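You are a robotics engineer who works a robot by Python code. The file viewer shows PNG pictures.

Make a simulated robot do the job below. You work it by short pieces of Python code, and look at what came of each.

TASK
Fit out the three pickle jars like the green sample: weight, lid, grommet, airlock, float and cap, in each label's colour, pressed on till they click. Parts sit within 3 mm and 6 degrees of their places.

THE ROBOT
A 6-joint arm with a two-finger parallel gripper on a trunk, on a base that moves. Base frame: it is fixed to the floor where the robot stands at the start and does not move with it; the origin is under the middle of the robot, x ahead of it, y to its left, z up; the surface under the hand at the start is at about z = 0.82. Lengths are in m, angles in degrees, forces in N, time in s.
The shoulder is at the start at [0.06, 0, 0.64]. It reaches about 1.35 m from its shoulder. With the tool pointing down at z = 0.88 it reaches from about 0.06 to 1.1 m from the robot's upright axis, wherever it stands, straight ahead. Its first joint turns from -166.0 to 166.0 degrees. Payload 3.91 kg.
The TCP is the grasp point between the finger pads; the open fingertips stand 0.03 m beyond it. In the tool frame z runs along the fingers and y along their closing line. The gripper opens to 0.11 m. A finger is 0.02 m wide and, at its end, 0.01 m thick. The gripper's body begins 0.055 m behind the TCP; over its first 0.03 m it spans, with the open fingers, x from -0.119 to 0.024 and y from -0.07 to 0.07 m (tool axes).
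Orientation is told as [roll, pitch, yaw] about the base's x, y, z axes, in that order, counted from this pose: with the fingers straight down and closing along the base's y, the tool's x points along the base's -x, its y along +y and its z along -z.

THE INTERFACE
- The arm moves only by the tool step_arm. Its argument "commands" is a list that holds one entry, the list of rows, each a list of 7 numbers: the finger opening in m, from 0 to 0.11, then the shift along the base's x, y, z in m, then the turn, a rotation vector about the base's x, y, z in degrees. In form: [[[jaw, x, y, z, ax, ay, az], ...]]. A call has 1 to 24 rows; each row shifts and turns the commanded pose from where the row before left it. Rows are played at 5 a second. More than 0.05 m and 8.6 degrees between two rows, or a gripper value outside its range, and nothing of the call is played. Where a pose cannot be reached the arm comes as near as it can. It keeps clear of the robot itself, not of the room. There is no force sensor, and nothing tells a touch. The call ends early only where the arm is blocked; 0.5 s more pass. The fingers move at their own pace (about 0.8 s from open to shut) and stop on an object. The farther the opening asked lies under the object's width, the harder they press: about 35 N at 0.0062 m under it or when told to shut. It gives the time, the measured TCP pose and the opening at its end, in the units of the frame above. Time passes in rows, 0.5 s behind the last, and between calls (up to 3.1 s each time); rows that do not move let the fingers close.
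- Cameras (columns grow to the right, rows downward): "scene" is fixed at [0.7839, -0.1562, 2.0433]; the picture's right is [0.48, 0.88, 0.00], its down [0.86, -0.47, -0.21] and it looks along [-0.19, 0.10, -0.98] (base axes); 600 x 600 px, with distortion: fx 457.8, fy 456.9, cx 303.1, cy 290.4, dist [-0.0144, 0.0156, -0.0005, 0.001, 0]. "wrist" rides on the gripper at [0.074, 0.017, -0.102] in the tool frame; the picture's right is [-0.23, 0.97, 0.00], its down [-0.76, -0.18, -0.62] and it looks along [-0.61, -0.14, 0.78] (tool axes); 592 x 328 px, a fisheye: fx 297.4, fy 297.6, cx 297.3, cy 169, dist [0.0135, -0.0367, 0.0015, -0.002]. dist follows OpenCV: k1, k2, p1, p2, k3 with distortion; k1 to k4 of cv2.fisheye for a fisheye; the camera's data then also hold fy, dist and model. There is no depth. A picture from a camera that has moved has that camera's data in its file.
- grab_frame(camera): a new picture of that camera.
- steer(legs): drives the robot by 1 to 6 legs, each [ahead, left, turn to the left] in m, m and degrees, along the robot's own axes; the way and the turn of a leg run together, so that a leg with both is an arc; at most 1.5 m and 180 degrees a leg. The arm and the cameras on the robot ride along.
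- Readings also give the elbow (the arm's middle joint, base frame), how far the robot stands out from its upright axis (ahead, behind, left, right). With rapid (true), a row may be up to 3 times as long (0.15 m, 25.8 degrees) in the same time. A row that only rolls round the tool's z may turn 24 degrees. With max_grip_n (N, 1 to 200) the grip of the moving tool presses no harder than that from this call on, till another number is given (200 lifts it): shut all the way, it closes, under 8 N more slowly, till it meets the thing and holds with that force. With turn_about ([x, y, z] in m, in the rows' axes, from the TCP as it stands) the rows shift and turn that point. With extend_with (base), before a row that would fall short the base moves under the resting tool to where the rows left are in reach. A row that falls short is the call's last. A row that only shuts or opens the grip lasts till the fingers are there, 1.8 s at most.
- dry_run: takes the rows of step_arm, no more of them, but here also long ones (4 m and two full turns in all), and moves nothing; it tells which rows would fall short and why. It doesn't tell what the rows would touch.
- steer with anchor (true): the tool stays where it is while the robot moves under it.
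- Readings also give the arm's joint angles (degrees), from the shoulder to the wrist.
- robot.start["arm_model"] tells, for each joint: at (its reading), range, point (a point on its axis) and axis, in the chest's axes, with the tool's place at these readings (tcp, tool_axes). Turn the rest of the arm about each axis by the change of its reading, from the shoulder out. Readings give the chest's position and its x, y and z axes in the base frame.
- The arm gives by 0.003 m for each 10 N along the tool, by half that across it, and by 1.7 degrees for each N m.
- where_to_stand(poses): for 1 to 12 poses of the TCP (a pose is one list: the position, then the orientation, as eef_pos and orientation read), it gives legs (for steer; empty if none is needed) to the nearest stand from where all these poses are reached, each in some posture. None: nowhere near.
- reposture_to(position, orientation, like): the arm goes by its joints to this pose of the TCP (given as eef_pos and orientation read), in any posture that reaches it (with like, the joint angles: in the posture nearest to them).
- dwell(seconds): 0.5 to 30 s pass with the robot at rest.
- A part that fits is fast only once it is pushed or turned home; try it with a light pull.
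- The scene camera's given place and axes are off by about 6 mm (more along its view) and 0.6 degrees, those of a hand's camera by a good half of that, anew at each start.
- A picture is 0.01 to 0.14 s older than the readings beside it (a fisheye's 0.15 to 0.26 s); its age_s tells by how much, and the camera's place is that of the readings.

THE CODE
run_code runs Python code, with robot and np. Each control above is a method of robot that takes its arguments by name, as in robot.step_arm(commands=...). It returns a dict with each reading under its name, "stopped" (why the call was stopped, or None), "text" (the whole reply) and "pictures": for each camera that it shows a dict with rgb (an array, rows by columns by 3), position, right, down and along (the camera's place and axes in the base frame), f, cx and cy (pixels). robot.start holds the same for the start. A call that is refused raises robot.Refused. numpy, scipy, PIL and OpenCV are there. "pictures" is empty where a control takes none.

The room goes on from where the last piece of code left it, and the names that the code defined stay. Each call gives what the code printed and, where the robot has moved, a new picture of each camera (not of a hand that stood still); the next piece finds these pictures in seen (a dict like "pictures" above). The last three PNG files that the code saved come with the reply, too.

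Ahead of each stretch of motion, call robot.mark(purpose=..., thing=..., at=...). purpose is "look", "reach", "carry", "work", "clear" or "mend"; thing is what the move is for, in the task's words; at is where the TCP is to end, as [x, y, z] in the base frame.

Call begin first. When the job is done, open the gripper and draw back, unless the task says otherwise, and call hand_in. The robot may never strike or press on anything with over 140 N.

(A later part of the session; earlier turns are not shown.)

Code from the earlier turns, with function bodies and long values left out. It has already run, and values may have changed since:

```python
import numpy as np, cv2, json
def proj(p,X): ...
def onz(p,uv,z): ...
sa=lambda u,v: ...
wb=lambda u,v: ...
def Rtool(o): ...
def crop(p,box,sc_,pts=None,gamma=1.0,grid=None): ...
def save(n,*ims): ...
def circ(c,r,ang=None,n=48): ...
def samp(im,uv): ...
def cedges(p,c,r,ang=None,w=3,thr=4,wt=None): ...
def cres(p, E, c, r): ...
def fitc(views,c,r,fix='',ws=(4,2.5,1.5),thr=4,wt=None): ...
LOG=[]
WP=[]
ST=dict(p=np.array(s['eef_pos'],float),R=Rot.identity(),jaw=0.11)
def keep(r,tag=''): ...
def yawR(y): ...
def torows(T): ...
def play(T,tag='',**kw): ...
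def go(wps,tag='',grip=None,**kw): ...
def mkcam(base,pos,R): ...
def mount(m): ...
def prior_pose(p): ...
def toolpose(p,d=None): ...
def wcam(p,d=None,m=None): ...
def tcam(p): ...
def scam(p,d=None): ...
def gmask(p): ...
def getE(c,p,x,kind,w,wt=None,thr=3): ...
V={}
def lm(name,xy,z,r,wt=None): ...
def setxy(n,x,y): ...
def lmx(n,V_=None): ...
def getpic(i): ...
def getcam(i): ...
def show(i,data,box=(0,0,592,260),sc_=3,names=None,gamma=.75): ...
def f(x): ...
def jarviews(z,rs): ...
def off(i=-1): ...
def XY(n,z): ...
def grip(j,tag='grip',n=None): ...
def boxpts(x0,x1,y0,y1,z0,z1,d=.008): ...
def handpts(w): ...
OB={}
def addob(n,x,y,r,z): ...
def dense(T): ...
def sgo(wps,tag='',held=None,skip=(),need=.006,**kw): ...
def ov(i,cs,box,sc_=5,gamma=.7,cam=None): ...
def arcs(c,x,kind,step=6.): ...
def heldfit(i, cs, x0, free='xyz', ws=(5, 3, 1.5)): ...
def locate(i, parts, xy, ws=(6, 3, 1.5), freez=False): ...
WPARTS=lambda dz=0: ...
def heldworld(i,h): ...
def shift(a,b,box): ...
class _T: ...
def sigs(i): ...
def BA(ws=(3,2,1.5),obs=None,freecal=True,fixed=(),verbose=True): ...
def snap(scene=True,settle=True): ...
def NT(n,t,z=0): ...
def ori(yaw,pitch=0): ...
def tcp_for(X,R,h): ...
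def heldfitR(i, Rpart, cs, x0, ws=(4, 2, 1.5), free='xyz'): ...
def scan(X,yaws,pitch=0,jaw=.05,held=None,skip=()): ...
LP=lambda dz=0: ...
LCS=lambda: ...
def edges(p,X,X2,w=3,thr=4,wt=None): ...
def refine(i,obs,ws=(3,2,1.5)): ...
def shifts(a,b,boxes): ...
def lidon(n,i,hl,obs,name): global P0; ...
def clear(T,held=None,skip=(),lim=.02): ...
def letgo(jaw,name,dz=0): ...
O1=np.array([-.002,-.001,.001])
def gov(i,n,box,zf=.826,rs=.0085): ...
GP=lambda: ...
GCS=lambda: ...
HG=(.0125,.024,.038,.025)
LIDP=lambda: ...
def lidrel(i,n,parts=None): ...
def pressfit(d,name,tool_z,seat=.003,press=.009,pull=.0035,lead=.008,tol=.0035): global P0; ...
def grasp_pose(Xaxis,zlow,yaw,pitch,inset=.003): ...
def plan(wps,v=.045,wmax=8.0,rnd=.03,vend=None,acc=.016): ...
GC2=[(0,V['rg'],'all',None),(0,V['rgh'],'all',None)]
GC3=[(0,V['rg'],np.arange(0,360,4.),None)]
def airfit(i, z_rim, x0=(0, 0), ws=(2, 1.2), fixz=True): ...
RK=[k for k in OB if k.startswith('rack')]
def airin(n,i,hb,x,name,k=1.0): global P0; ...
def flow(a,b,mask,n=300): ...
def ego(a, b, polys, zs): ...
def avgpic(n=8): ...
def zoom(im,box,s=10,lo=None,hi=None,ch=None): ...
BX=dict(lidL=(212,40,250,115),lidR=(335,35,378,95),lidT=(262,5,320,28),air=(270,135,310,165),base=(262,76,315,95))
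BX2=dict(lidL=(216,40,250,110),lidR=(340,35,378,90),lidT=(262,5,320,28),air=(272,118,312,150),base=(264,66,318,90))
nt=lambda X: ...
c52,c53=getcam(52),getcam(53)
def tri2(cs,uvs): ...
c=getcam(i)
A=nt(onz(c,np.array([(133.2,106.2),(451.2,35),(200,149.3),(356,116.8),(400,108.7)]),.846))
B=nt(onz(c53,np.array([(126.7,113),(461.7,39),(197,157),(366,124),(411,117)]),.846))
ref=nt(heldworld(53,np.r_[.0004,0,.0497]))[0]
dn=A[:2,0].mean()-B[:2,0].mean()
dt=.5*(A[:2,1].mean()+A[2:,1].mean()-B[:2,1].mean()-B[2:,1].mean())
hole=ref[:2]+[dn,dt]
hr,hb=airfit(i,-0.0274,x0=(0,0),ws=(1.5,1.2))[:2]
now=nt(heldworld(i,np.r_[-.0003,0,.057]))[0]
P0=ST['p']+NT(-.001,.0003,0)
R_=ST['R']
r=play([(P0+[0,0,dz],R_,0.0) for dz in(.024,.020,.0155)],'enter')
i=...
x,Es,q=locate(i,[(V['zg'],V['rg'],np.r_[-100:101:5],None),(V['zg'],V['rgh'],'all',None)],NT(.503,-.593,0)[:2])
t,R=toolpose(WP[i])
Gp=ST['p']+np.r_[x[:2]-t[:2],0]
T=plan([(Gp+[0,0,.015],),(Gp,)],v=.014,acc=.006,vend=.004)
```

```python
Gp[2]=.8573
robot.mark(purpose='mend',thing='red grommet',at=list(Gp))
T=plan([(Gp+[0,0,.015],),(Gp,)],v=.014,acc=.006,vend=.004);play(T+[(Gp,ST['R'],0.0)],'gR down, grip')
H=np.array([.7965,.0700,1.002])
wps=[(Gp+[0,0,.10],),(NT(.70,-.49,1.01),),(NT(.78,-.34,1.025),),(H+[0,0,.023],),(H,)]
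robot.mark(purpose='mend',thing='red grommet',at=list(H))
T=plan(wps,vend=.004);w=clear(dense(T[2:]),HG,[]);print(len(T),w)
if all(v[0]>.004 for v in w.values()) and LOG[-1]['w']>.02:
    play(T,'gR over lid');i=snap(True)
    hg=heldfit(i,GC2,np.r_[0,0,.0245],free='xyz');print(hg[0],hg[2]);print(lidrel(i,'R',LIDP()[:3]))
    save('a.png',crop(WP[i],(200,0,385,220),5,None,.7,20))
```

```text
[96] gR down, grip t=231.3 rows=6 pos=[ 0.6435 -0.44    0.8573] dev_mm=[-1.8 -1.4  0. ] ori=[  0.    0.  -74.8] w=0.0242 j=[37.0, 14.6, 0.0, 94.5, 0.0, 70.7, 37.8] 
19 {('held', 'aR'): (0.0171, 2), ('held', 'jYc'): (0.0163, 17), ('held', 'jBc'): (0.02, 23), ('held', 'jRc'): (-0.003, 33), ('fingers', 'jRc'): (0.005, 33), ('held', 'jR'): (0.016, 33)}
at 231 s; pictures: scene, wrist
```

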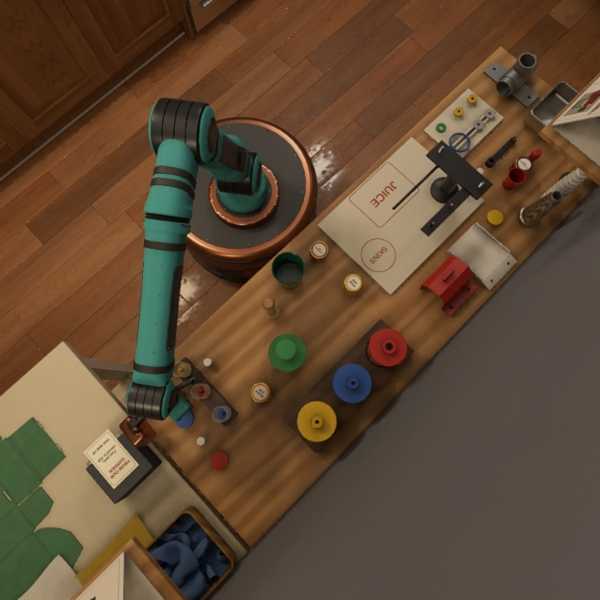

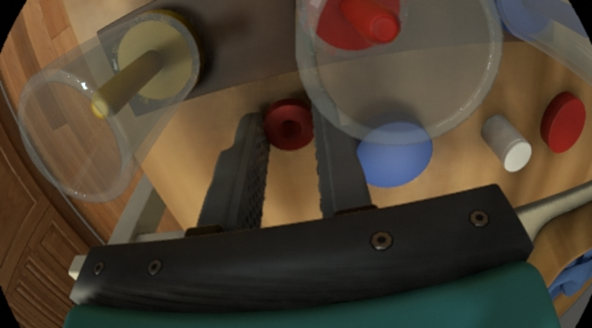

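```python
play(T,'gR over lid');i=snap(True)
hg=heldfit(i,GC2,np.r_[0,0,.024],free='xyz');print(hg[0],hg[2]);print(lidrel(i,'R',LIDP()[:3]))
c=tcam(WP[i])
save('a.png',crop(WP[i],(200,0,385,220),5,[proj(c,circ(hg[0],V['rg'],n=40))],.7,20))
```

```text
[96] gR over lid t=236.3 rows=19 pos=[0.7951 0.0678 1.0009] dev_mm=[-1.4 -2.2 -1.1] ori=[  0.   -0.1 -74.8] w=0.0242 j=[-5.3, 13.5, 0.0, 80.7, -0.1, 85.6, 80.2] 
pic 97 s37 tool=[0.7944 0.0679 1.0019] dev_mm=[-2.1 -2.1 -0.1] rot=[-0.05 -0.06 -0.13] w=0.0242
[-0.0018 -0.0005  0.0279] 0.33210013121008436
(array([0.794 , 0.0683, 0.9463]), array([ 0.0005, -0.0004,  0.0556]), 0.35)
at 237 s; pictures: scene, wrist, a.png
```

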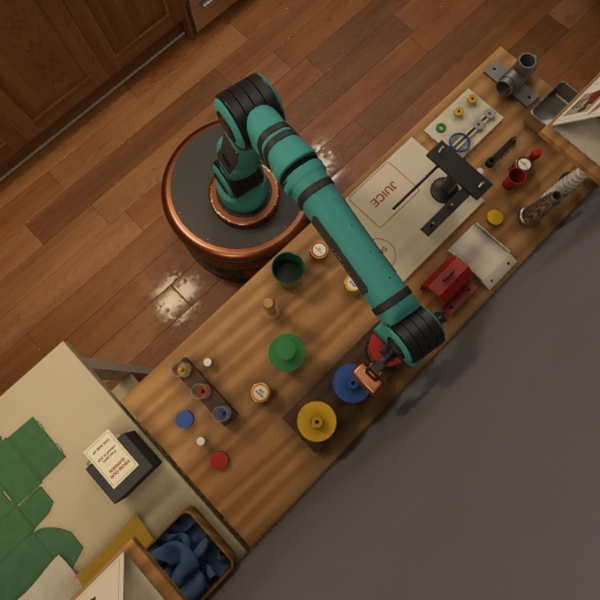

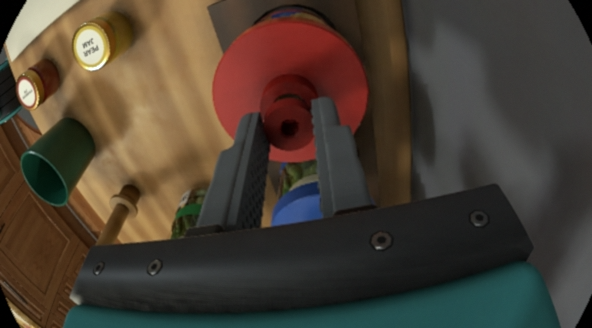

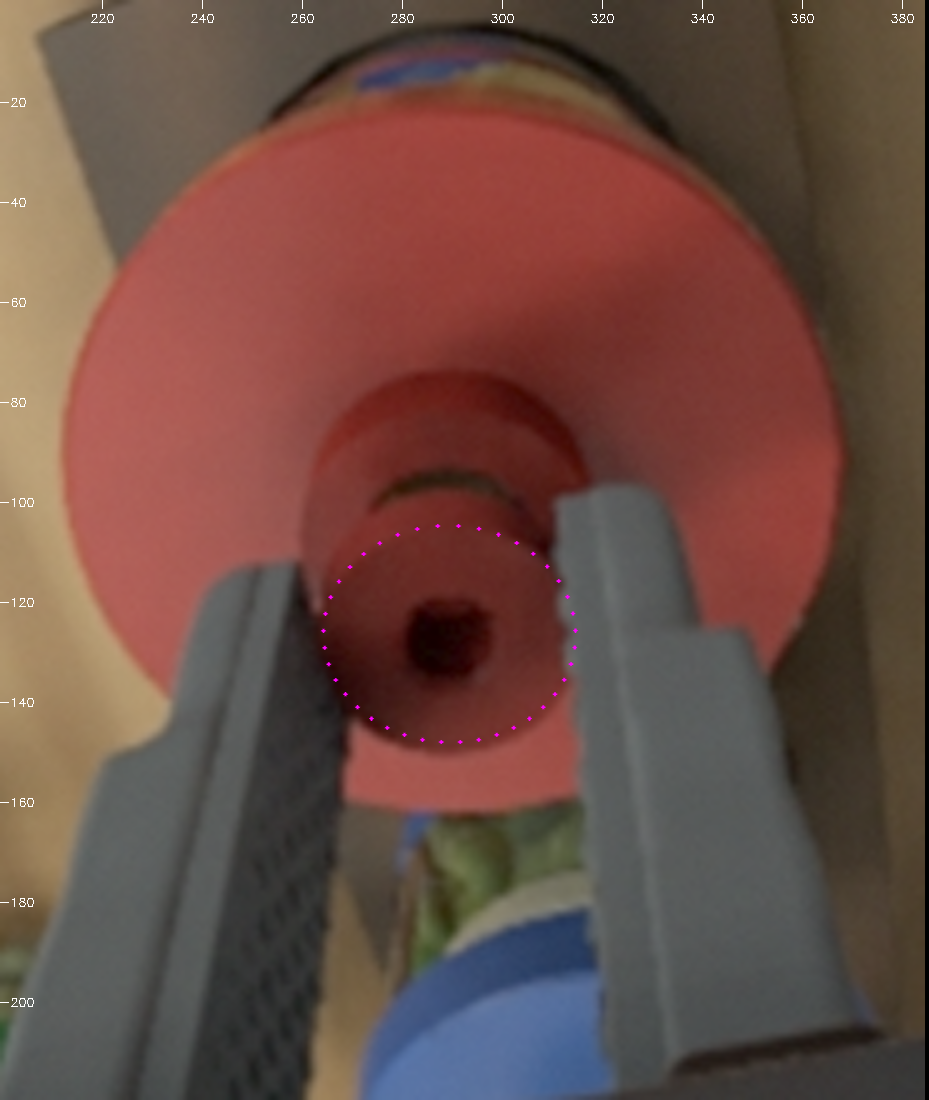

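```python
GH=[(0,V['rgh']+.0002,'all',None),(0,V['rg'],np.r_[-45:46:5],None)]
ims=[]
for q,z in[(37,.0235),(45,.0232),(97,.024)]:
    h=heldfit(q,GH,np.r_[-.0003,0,z],free='xy',ws=(3,2,1.2));print(q,h[0],h[2],lidrel(q,'Y' if q==45 else 'R',LIDP()[:2])[1])
    c=tcam(WP[q]);ims.append(crop(WP[q],(250,85,330,165),7,[proj(c,circ(h[0],V['rg'],n=40)),proj(c,circ(h[0],V['rgh'],n=20))],.6,20))
save('a.png',*ims)
```

```text
37 [ 0.0001 -0.0001  0.0235] 0.32328334209510107 [ 0.0015 -0.      0.0426]
45 [-0.0014 -0.0006  0.0232] 0.324426772583439 [-0.0004  0.0002  0.0423]
97 [0.0002 0.0004 0.024 ] 0.3547813454201224 [ 0.0006 -0.0004  0.0557]
at 237 s; pictures: a.png
```

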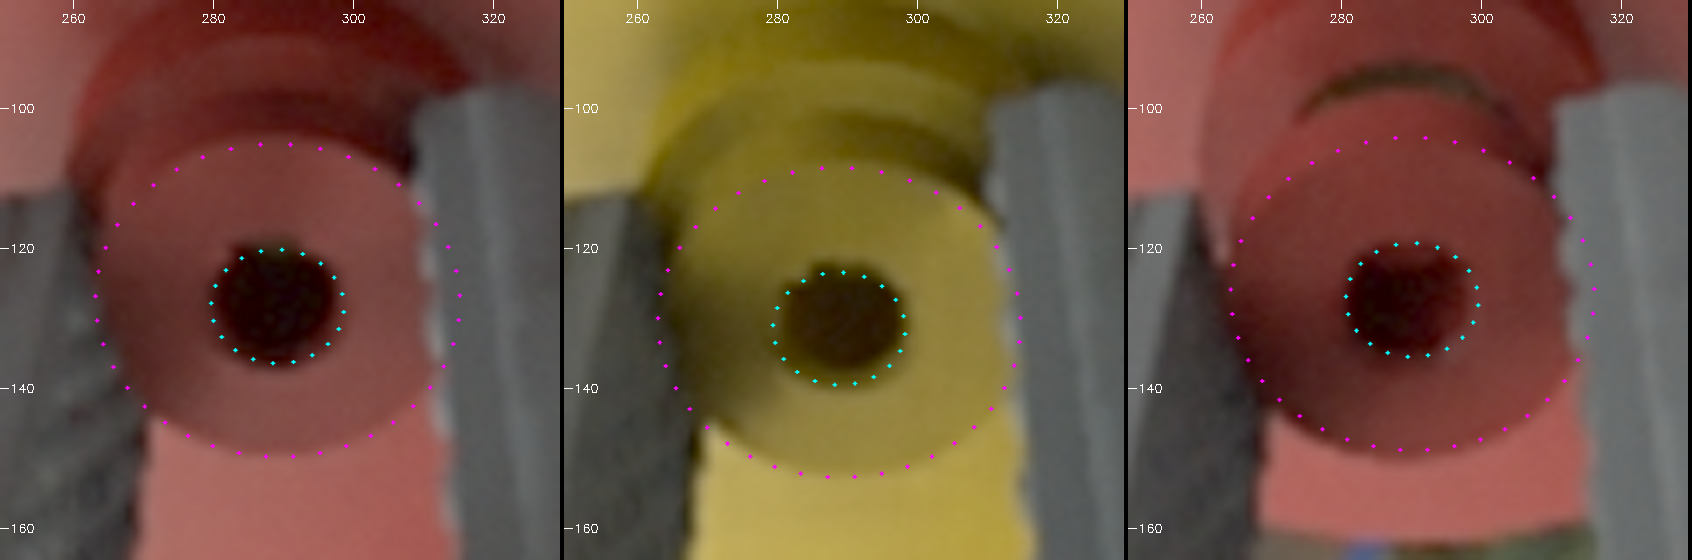

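```python
P0=ST['p']+[-.0004,-.0005,0];P0[2]=.9896;R_=ST['R']
robot.mark(purpose='mend',thing='red grommet',at=list(P0))
r=play([(P0+[0,0,dz],R_,0.0) for dz in(.009,.005,.002,-.001)],'seat')
BG=dict(lidL=(205,50,240,120),lidR=(345,45,380,95),lidT=(262,10,320,32),hole=(275,113,303,143),far=(272,140,308,158))
if r['eef_pos'][2]>.9925: print('blocked');snap(False)
else:
    play([(P0+[0,0,dz],R_,0.0) for dz in(-.005,-.008)],'press');a=snap(False)
    play([(P0+[0,0,dz],R_,0.0) for dz in(-.004,-.0018)],'ease')
    play([(P0+[0,0,dz],R_,0.0) for dz in(-.0018,-.0018,.0,.0015,.0025)],'light pull',max_grip_n=2);b=snap(False)
    print(lidrel(a,'R'),lidrel(b,'R'));shifts(a,b,BG)
    save('a.png',*[crop(WP[q],(200,0,385,200),4,None,.6,20) for q in(a,b)])
```

```text
[97] seat t=237.9 rows=4 pos=[0.7937 0.0664 0.9895] dev_mm=[-2.4 -3.1  0.9] ori=[  0.1  -0.1 -74.8] w=0.0242 j=[-5.3, 13.4, 0.0, 82.2, -0.1, 84.1, 80.1] 
[97] press t=238.6 rows=2 pos=[0.7943 0.068  0.9893] dev_mm=[-1.8 -1.5  7.7] ori=[  0.3  -0.2 -74.9] w=0.0241 j=[-5.3, 13.4, 0.0, 82.5, -0.1, 83.5, 80.2] 
pic 98 s37 tool=[0.7946 0.0681 0.9899] dev_mm=[-1.5 -1.4  8.3] rot=[-0.04 -0.32 -0.17] w=0.0241
[98] ease t=239.6 rows=2 pos=[0.7946 0.0682 0.9893] dev_mm=[-1.5 -1.3  1.5] ori=[  0.1  -0.1 -74.8] w=0.0241 j=[-5.3, 13.5, 0.0, 82.3, -0.1, 83.9, 80.2] 
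[98] light pull t=241.4 rows=5 pos=[0.7931 0.0669 0.9906] dev_mm=[-3.  -2.6 -1.5] ori=[  0.1  -0.2 -74.8] w=0.0251 j=[-5.3, 13.3, 0.0, 82.1, -0.2, 84.2, 80.3] 
pic 99 s37 tool=[0.7933 0.0676 0.9912] dev_mm=[-2.8 -1.9 -0.9] rot=[-0.16 -0.12 -0.14] w=0.025
(array([0.7946, 0.0691, 0.9478]), array([0.0011, 0.    , 0.0421]), 0.13) (array([0.7932, 0.0685, 0.9464]), array([0.001 , 0.0001, 0.0448]), 0.22)
98 99 [('lidL', array([ 1.53, -1.63])), ('lidR', array([ 0.14, -0.12])), ('lidT', array([ 0.73, -0.3 ])), ('hole', array([-0.03, -2.61])), ('far', array([ 0.19, -3.24]))]
at 242 s; pictures: scene, wrist, a.png
```

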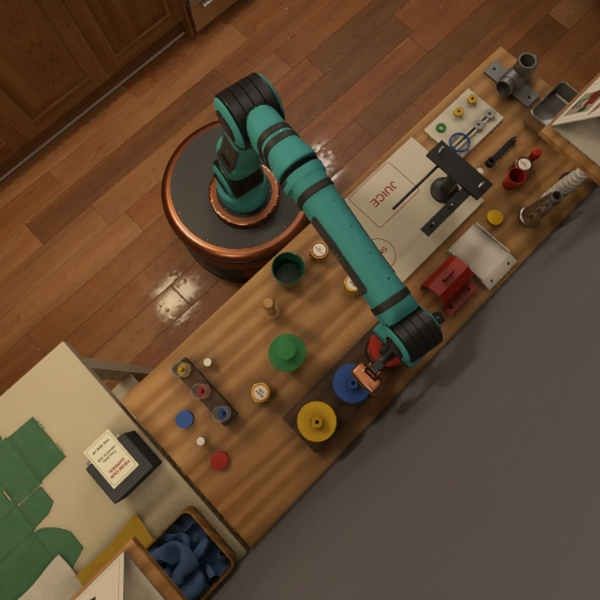

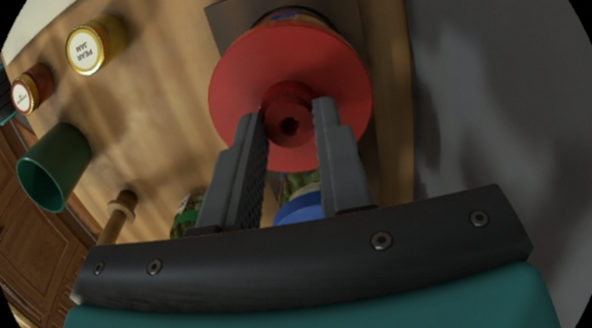

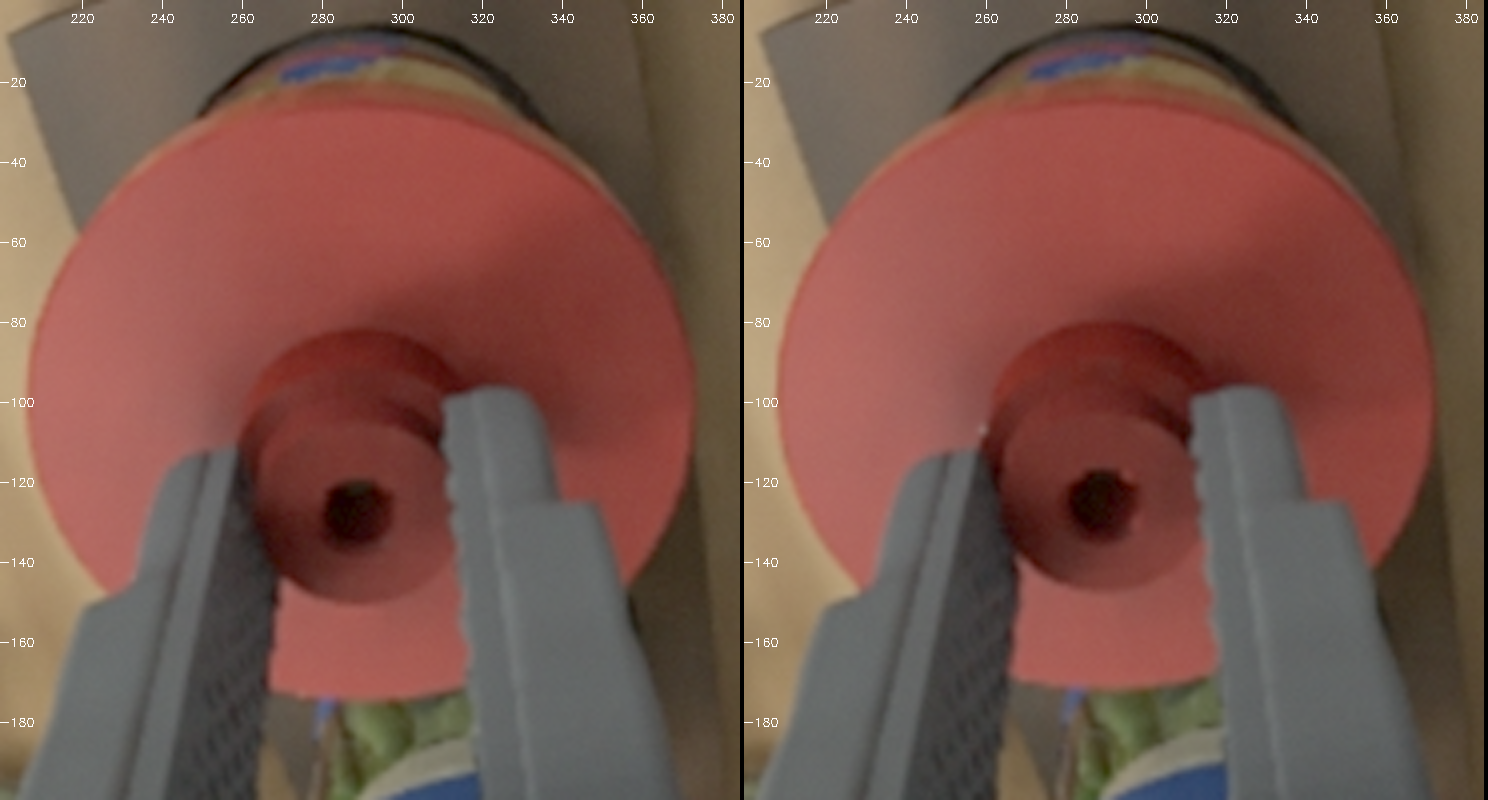

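```python
robot.mark(purpose='clear',thing='red grommet',at=list(P0+[0,0,.04]))
play([(ST['p'].copy(),R_,.036)],'open',max_grip_n=200)
GA=np.array([.6653,-.3763,.904])
robot.mark(purpose='reach',thing='red airlock',at=list(GA))
wps=[(P0+[0,0,.04],None,.04),(NT(.775,-.33,1.03),None,.048),(NT(.69,-.47,1.01),),(GA+[0,0,.075],),(GA,)]
T=plan(wps,vend=.006);w=clear(dense(T[1:]),None,['aR']);print(len(T),w)
if all(v[0]>.004 for v in w.values()):
    play(T+[(GA,ST['R'],0.0)],'aR down, grip');i=snap(False)
    print(airfit(i,-0.005,x0=(0,0),ws=(2,1.5,1.2),fixz=False)[:2])
    save('a.png',crop(WP[i],(200,0,385,220),5,None,.7,20))
```

```text
[99] open t=242.5 rows=1 pos=[0.7928 0.0678 0.991 ] dev_mm=[-3.3 -1.7 -1.1] ori=[  0.   -0.2 -74.8] w=0.0358 j=[-5.4, 13.3, 0.0, 82.0, -0.2, 84.3, 80.3] 
17 {('fingers', 'jRc'): (0.0138, 0), ('fingers', 'aB'): (0.0102, 31), ('fingers', 'aY'): (0.0142, 28)}
[99] aR down, grip t=247.5 rows=18 pos=[ 0.663  -0.3778  0.9033] dev_mm=[-2.3 -1.5 -0.7] ori=[ -0.1  -0.1 -74.8] w=0.0359 j=[32.1, 11.9, 0.0, 93.3, -0.1, 74.6, 42.8] 
pic 100 s37 tool=[ 0.6627 -0.3778  0.9036] dev_mm=[-2.6 -1.5 -0.4] rot=[-0.13  0.07 -0.14] w=0.0359
(array([ 0.0012, -0.0002, -0.0064]), array([0.0013, 0.0003, 0.0567]))
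at 248 s; pictures: scene, wrist, a.png
```

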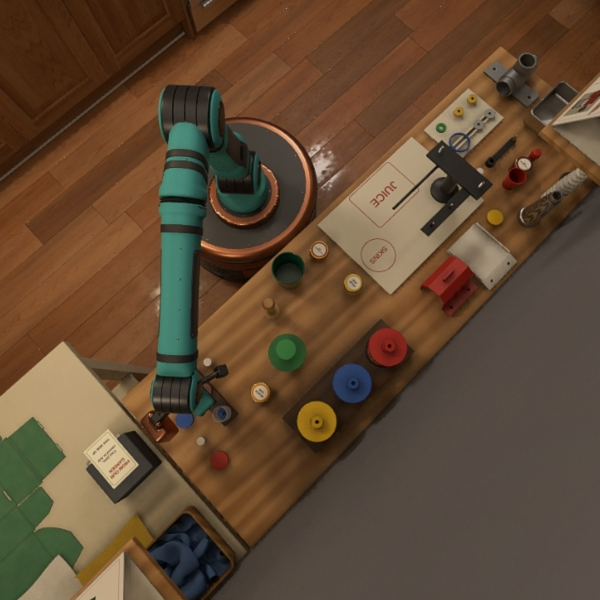

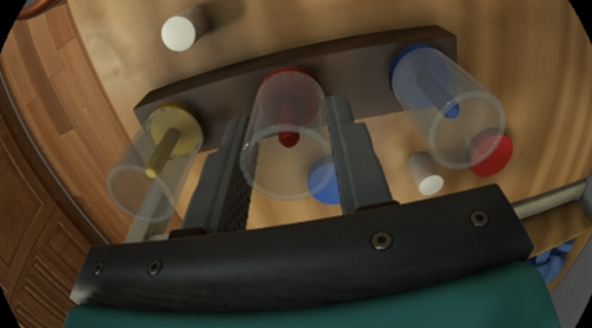

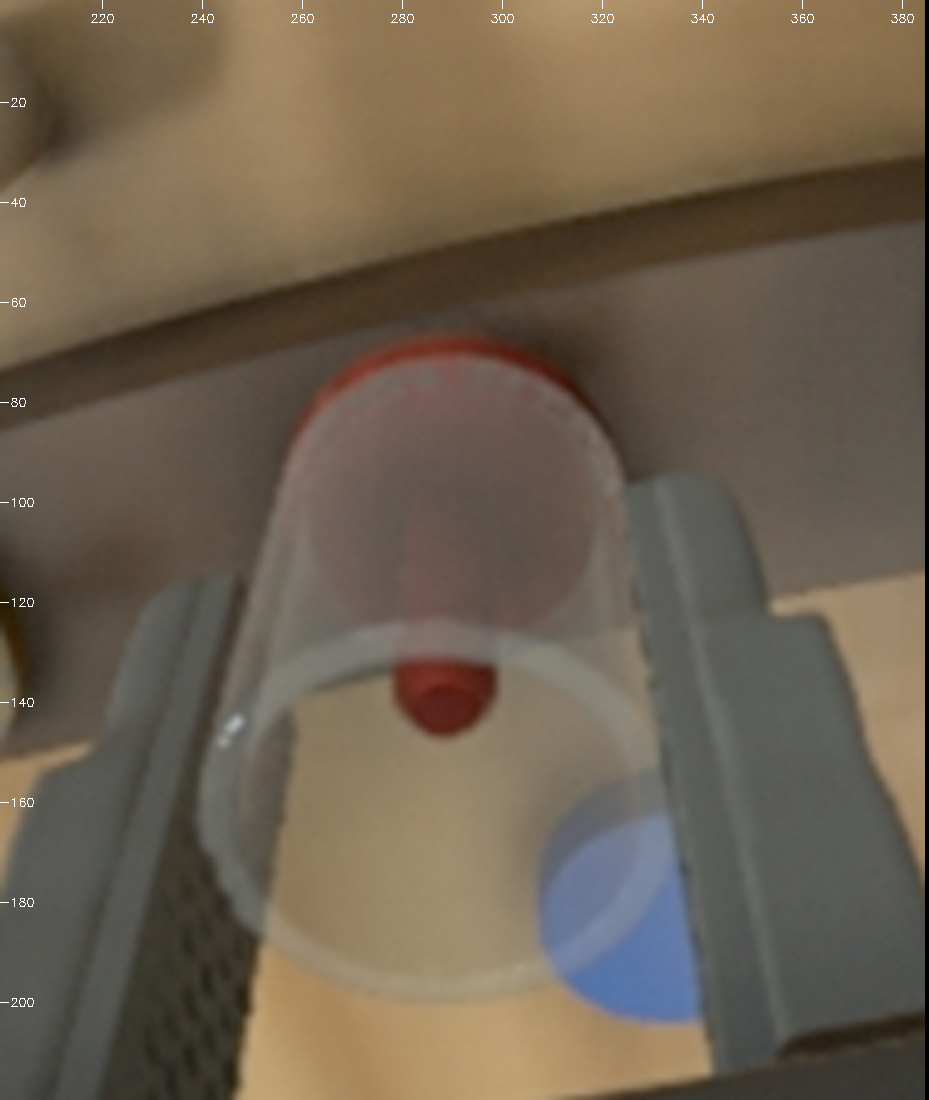

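```python
HA=(.019,-.008,.079,.037);OB.pop('aR')
H=np.array([.796,.0689,1.0485])
robot.mark(purpose='carry',thing='red airlock',at=list(H))
wps=[(GA+[0,0,.075],),(NT(.69,-.48,1.045),),(NT(.775,-.34,1.07),),(H+[0,0,.02],),(H,)]
T=plan(wps,vend=.004);w=clear(dense(T[1:]),HA,RK);print(len(T),w)
if all(v[0]>.002 for v in w.values()):
    play(T,'aR over grommet');i=snap(False)
    print(lidrel(i,'R',LIDP()[:3]),airfit(i,-0.0064,x0=(.0012,0),ws=(1.5,1.2))[:2])
    save('a.png',crop(WP[i],(200,0,385,220),5,None,.7,20))
```

```text
17 {('fingers', 'aB'): (0.0169, 0), ('held', 'aB'): (0.0081, 4), ('held', 'jYc'): (0.0169, 15), ('held', 'jRc'): (0.0026, 31)}
[100] aR over grommet t=252.6 rows=17 pos=[0.7933 0.066  1.0486] dev_mm=[-2.7 -2.9  0.1] ori=[ -0.1  -0.1 -74.8] w=0.0359 j=[-5.3, 13.6, 0.0, 75.7, -0.1, 90.5, 80.1] 
pic 101 s37 tool=[0.793  0.0664 1.0482] dev_mm=[-3.  -2.5 -0.3] rot=[-0.11  0.06 -0.09] w=0.0359
(array([0.7934, 0.0672, 0.9448]), array([0.0008, 0.0007, 0.1034]), 0.25) (array([ 0.001 , -0.0002, -0.0064]), array([0.0012, 0.0003, 0.0568]))
at 253 s; pictures: scene, wrist, a.png
```

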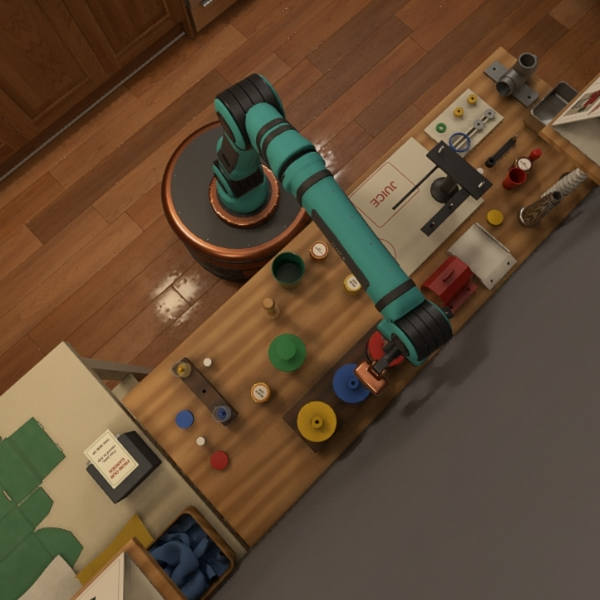

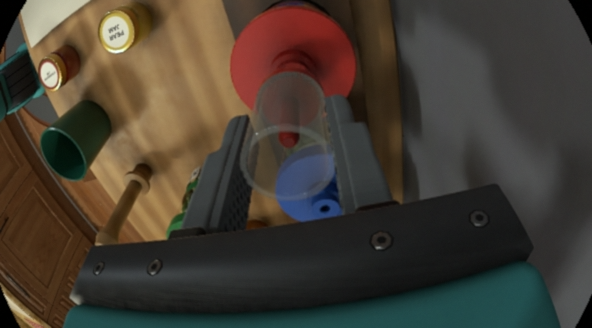

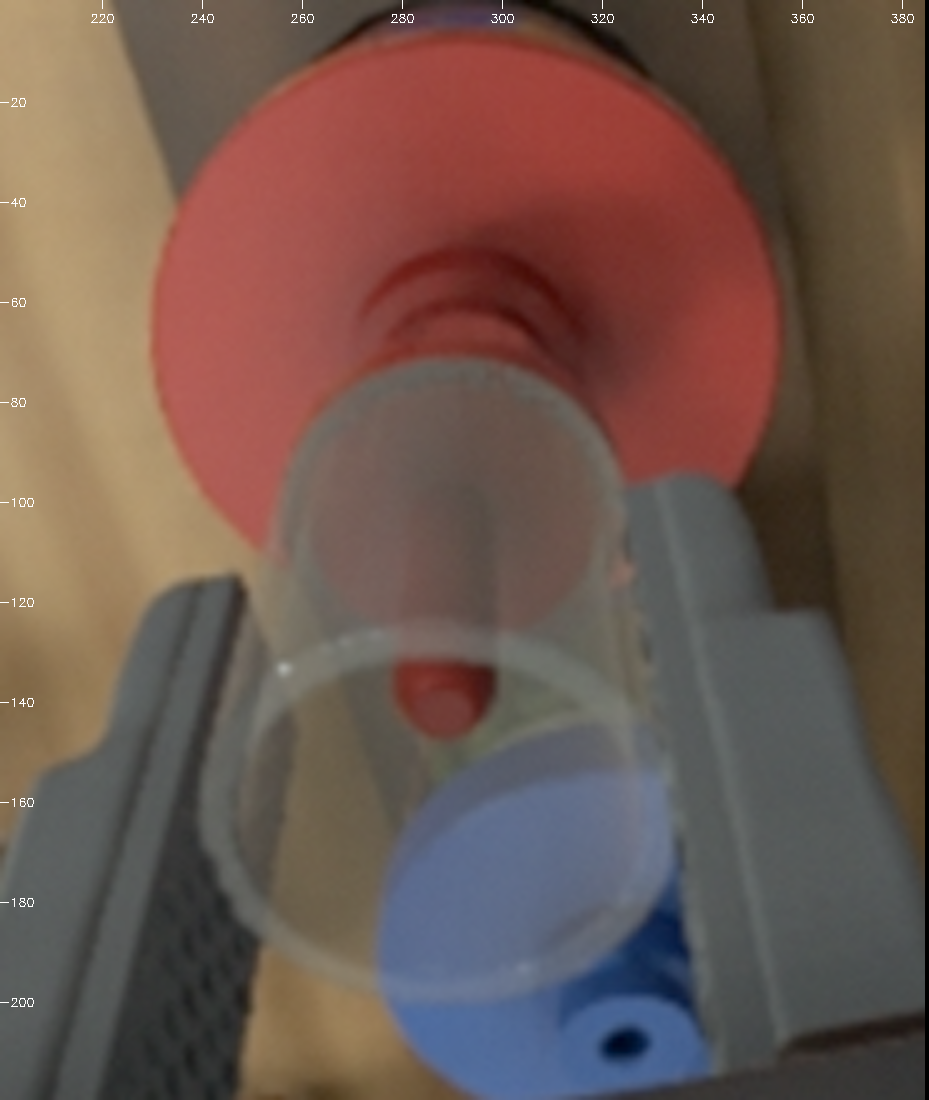

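```python
P0=ST['p']+[.0005,-.0003,0];P0[2]=1.0222;R_=ST['R']
robot.mark(purpose='work',thing='red airlock',at=list(P0))
r=play([(P0+[0,0,dz],R_,0.0) for dz in(.0255,.023,.020,.016,.011,.006,.002)],'enter',max_grip_n=4);a0=snap(False)
print(lidrel(a0,'R',LIDP()[:3]),airfit(a0,-0.0064,x0=(.0012,0),ws=(1.5,1.2))[:2]);shifts(i,a0,BX2)
save('a.png',crop(WP[a0],(200,0,385,220),5,None,.7,20))
```

```text
[101] enter t=254.9 rows=7 pos=[0.7935 0.0664 1.0246] dev_mm=[-3.  -2.2  0.4] ori=[ -0.2   0.  -74.8] w=0.0366 j=[-5.2, 13.6, 0.0, 78.2, -0.1, 88.2, 80.0] 
pic 102 s37 tool=[0.7943 0.0665 1.0249] dev_mm=[-2.2 -2.1  0.7] rot=[-0.06  0.22 -0.13] w=0.0366
(array([0.7932, 0.0677, 0.9456]), array([ 0.0015, -0.0004,  0.0793]), 0.26) (array([ 0.001 , -0.0003, -0.0064]), array([0.0012, 0.0003, 0.0568]))
101 102 [('lidL', array([-9.31,  7.06])), ('lidR', array([ 4.34, 10.85])), ('lidT', array([-1.72,  3.08])), ('air', array([-0.19,  0.24])), ('base', array([-0.98,  0.29]))]
at 255 s; pictures: scene, wrist, a.png
```

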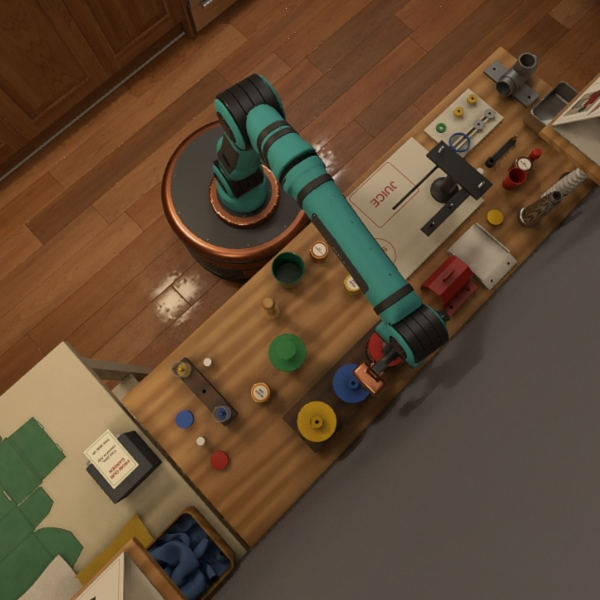

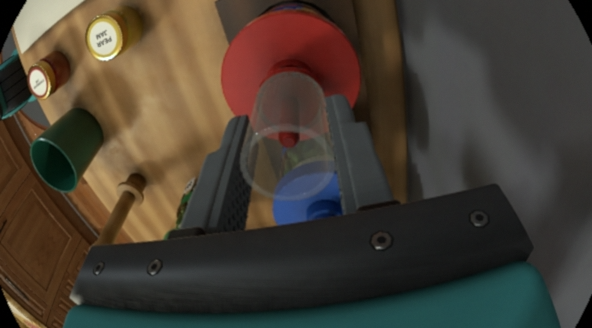

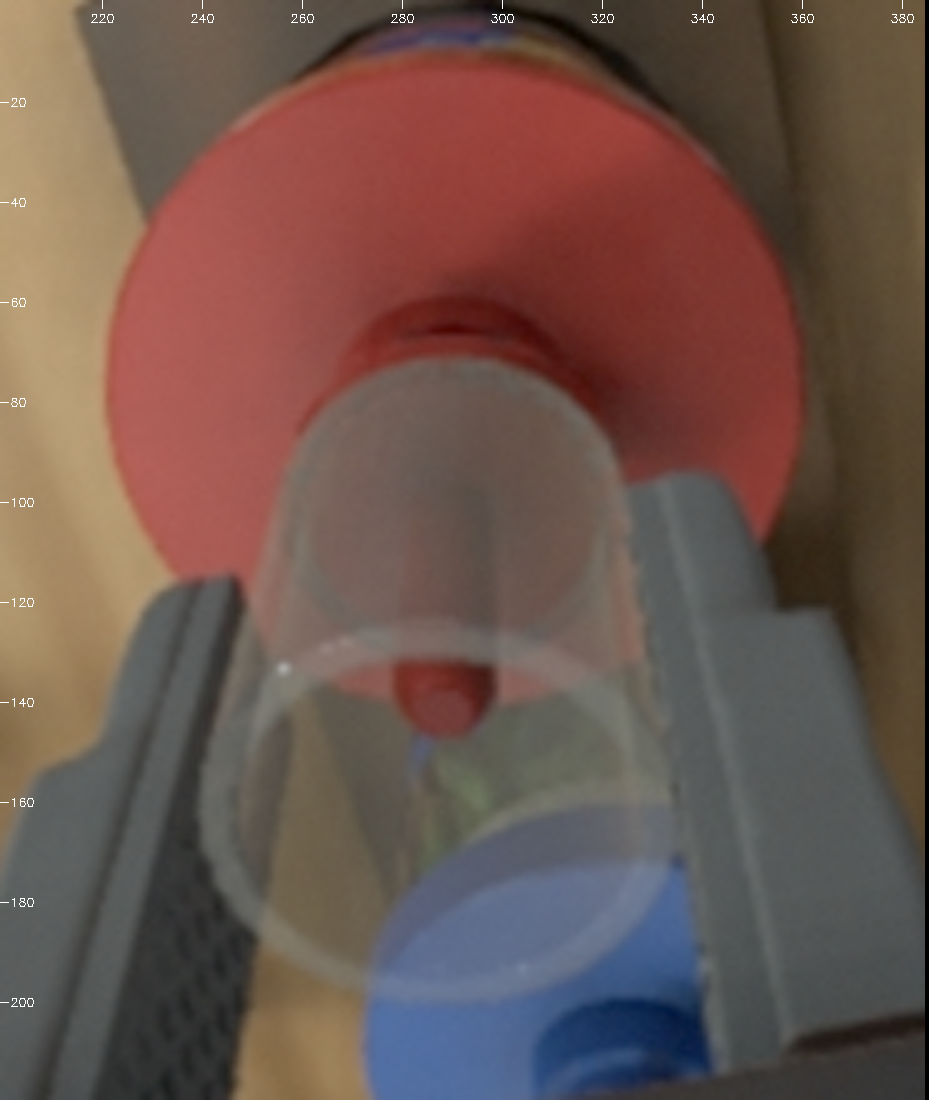

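```python
P0=ST['p']+[-.0004,-.0001,0];P0[2]=1.0212
def softpress(P0,gs=((5,(-.001,-.0042)),(8,(-.0055,-.0068)),(12,(-.0085,-.010)))):
    R_=ST['R']
    for g,dzs in gs: r=play([(P0+[0,0,dz],R_,0.0) for dz in dzs],f'press, grip {g} N',max_grip_n=g)
    return r
def weakpull(up=.006,g=2):
    R_=ST['R'];p=ST['p'].copy()
    play([(p,R_,0.0)]*2,'relax grip',max_grip_n=g);a=snap(False)
    play([(p+[0,0,up*k],R_,0.0) for k in(.35,.7,1)],'light pull');b=snap(False)
    return a,b
robot.mark(purpose='work',thing='red airlock',at=list(P0))
softpress(P0);a,b=weakpull(.007)
for q in(a,b):print(lidrel(q,'R',LIDP()[:3])[1])
shifts(a0,a,BX2);shifts(a,b,BX)
save('a.png',*[crop(WP[q],(200,0,385,240),4,None,.6,20) for q in(a,b)])
```

```text
[102] press, grip 5 N t=256.1 rows=2 pos=[0.7932 0.0675 1.0206] dev_mm=[-2.9 -1.   3.6] ori=[  0.1  -0.2 -74.8] w=0.0365 j=[-5.2, 13.5, 0.0, 78.8, -0.1, 87.4, 80.0] 
[102] press, grip 8 N t=256.6 rows=2 pos=[0.7948 0.0665 1.0192] dev_mm=[-1.3 -2.   4.8] ori=[  0.1  -0.2 -74.8] w=0.0365 j=[-5.2, 13.5, 0.0, 79.1, -0.1, 87.2, 80.0] 
[102] press, grip 12 N t=257.3 rows=2 pos=[0.7932 0.0669 1.0176] dev_mm=[-2.9 -1.6  6.4] ori=[  0.3  -0.2 -74.7] w=0.0365 j=[-5.2, 13.4, 0.0, 79.3, -0.1, 86.8, 79.9] 
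[102] relax grip t=257.8 rows=2 pos=[0.7949 0.0647 1.0117] dev_mm=[-1.2 -3.8  0.5] ori=[ -0.1   0.2 -74.7] w=0.0361 j=[-5.1, 13.5, 0.0, 79.7, 0.2, 86.7, 79.8] 
pic 103 s37 tool=[0.7939 0.0659 1.0127] dev_mm=[-2.2 -2.6  1.5] rot=[ 0.16  0.12 -0.01] w=0.0361
[103] light pull t=259.3 rows=3 pos=[0.7934 0.0671 1.0186] dev_mm=[-2.7 -1.4  0.4] ori=[ -0.2   0.2 -74.7] w=0.0361 j=[-5.2, 13.5, 0.0, 79.1, 0.1, 87.3, 79.9] 
pic 104 s37 tool=[0.7935 0.0672 1.0192] dev_mm=[-2.6 -1.3  1. ] rot=[ 0.15  0.18 -0.  ] w=0.0361
[ 0.0018 -0.0004  0.0662]
[ 0.0008 -0.0002  0.0723]
102 103 [('lidL', array([-4.8 ,  5.89])), ('lidR', array([3.13, 5.16])), ('lidT', array([-0.68,  2.05])), ('air', array([-0.81, 11.87])), ('base', array([-0.71,  5.39]))]
103 104 [('lidL', array([ 2.92, -1.38])), ('lidR', array([-1.19, -1.4 ])), ('lidT', array([0.66, 0.26])), ('air', array([0.29, 0.16])), ('base', array([0.3 , 0.31]))]
at 260 s; pictures: scene, wrist, a.png
```

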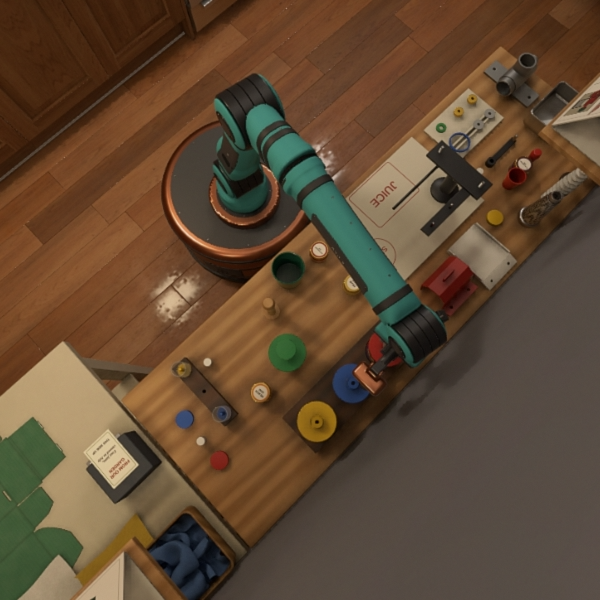

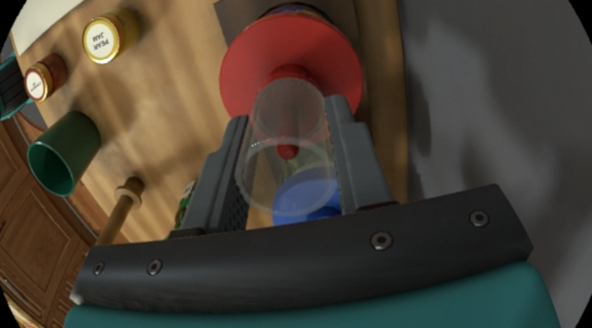

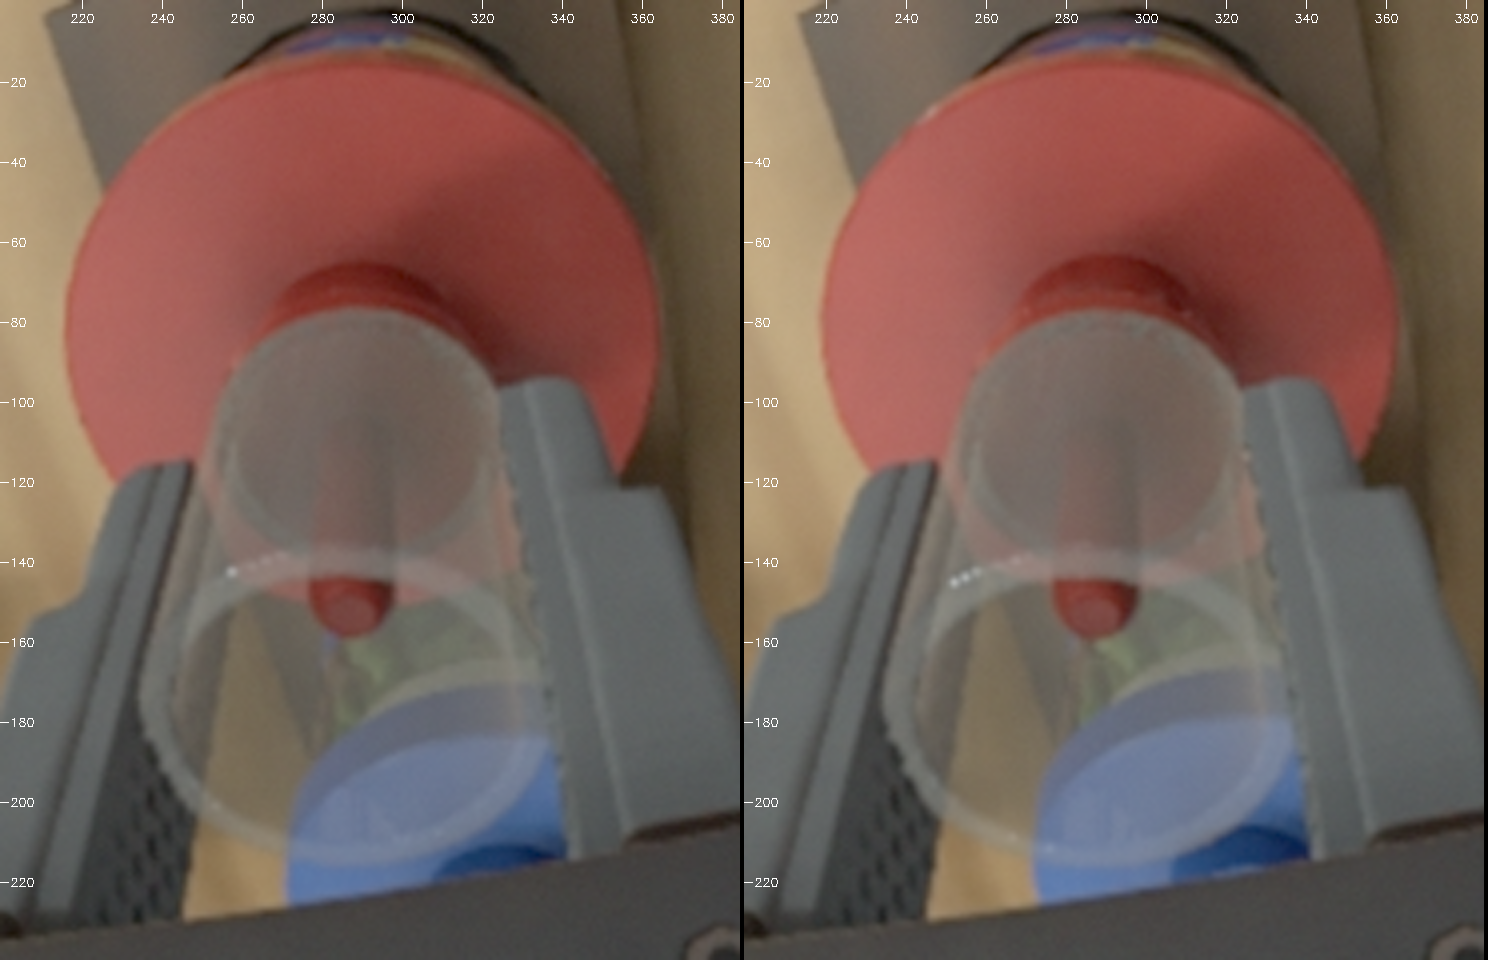

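```python
P0=np.r_[P0[:2],1.0122]
robot.mark(purpose='mend',thing='red airlock',at=list(P0+[0,0,.028]))
play([(P0+[0,0,dz],R_,0.0) for dz in(.012,.019,.025,.028)],'lift clear');i=snap(False)
print(lidrel(i,'R',LIDP()[:3]),airfit(i,-0.0145,x0=(.001,0),ws=(1.5,1.2),fixz=False)[:2])
save('a.png',crop(WP[i],(200,0,385,220),5,None,.7,20))
```

```text
[104] lift clear t=261.1 rows=4 pos=[0.7948 0.066  1.0403] dev_mm=[-1.3 -2.5  0.1] ori=[ -0.1   0.2 -74.7] w=0.0361 j=[-5.1, 13.6, 0.0, 76.7, 0.2, 89.6, 79.8] 
pic 105 s37 tool=[0.7935 0.0663 1.0411] dev_mm=[-2.6 -2.2  0.9] rot=[ 0.19  0.18 -0.01] w=0.0361
(array([0.7931, 0.0679, 0.9464]), array([0.0013, 0.0003, 0.0947]), 0.27) (array([ 0.0024, -0.0001, -0.0168]), array([0.0015, 0.0001, 0.0464]))
at 262 s; pictures: scene, wrist, a.png
```

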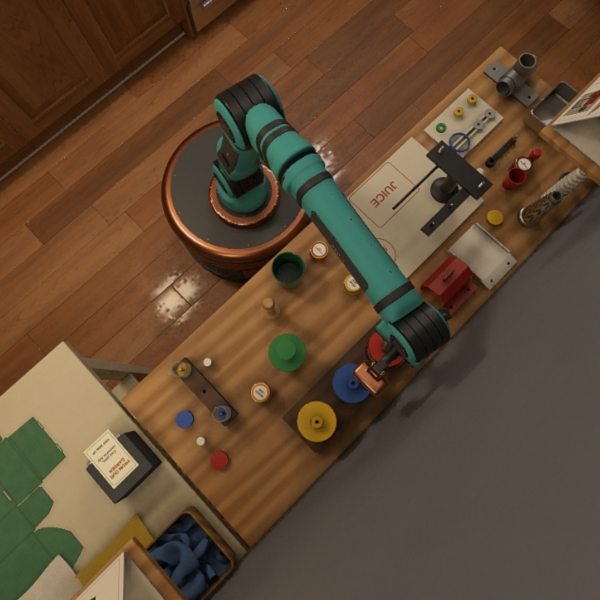

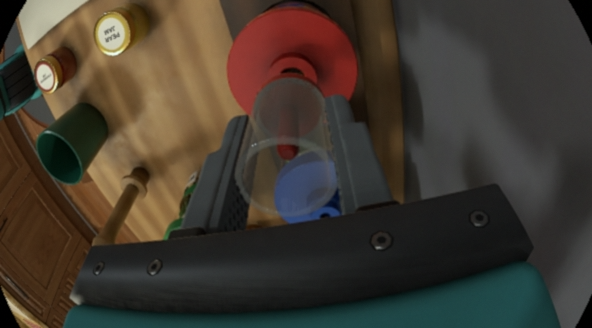

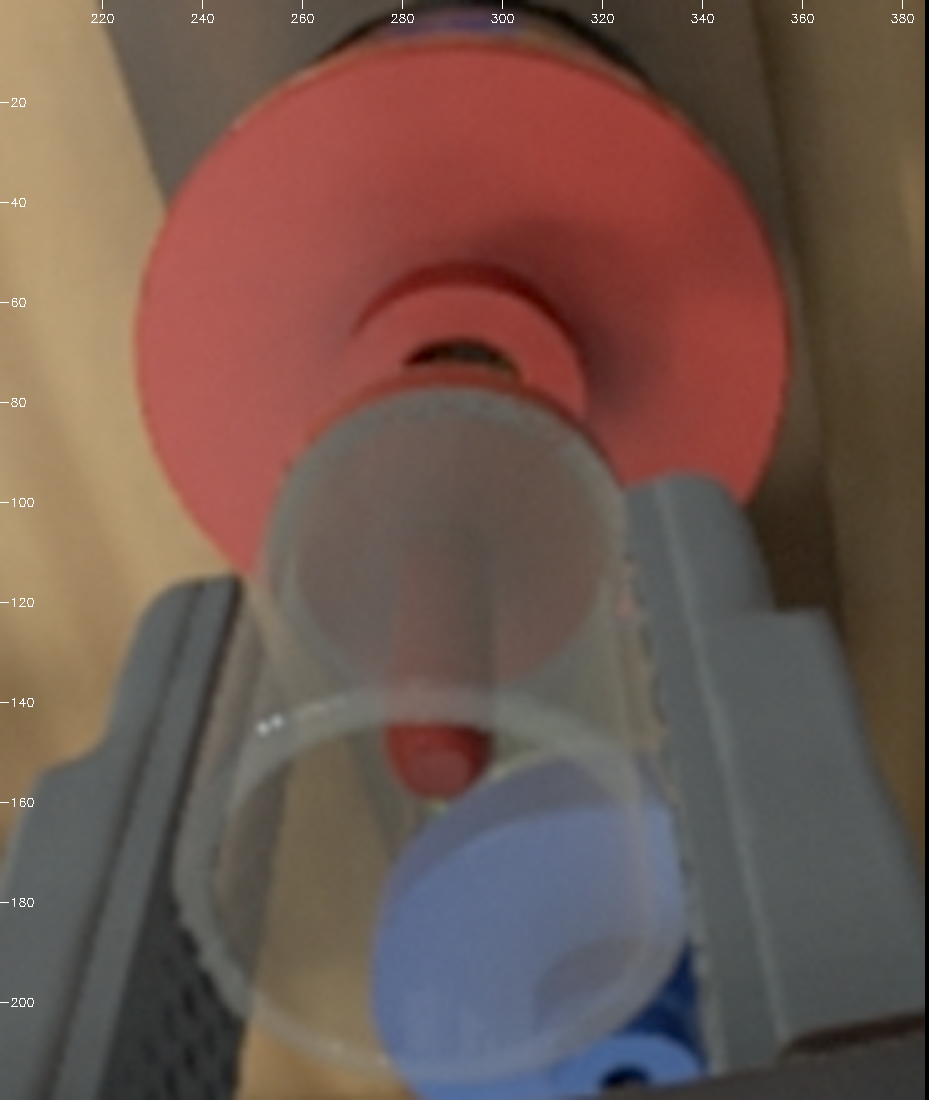

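```python
robot.mark(purpose='mend',thing='red grommet and airlock',at=list(P0))
play([(P0+[0,0,dz],R_,0.0) for dz in(.021,.014,.009)],'over collar',max_grip_n=4);i=snap(False)
print(lidrel(i,'R',LIDP()[:3]),airfit(i,-0.0147,x0=(.001,0),ws=(1.5,1.2))[:2]);shifts(104,i,BX);shifts(69,i,BX)
```

```text
[105] over collar t=262.5 rows=3 pos=[0.7941 0.0654 1.0206] dev_mm=[-2.  -3.1 -0.6] ori=[ -0.2   0.2 -74.7] w=0.0361 j=[-5.1, 13.5, 0.0, 78.7, 0.2, 87.7, 79.8] 
pic 106 s37 tool=[0.7943 0.0666 1.0216] dev_mm=[-1.8 -1.9  0.4] rot=[ 0.21  0.16 -0.01] w=0.0361
(array([0.7938, 0.0682, 0.9463]), array([0.0014, 0.0001, 0.0752]), 0.36) (array([ 0.0008, -0.0002, -0.0147]), array([ 0.001 , -0.0001,  0.0485]))
104 106 [('lidL', array([ 1.04, -2.19])), ('lidR', array([-0.74, -2.57])), ('lidT', array([ 0.16, -1.17])), ('air', array([ 0.05, -0.21])), ('base', array([0.14, 0.34]))]
69 106 [('lidL', array([-1.76,  0.07])), ('lidR', array([-0.23,  0.01])), ('lidT', array([-0.82, -0.12])), ('air', array([-0.5 ,  0.26])), ('base', array([-0.62, -0.17]))]
at 263 s; pictures: scene, wrist
```

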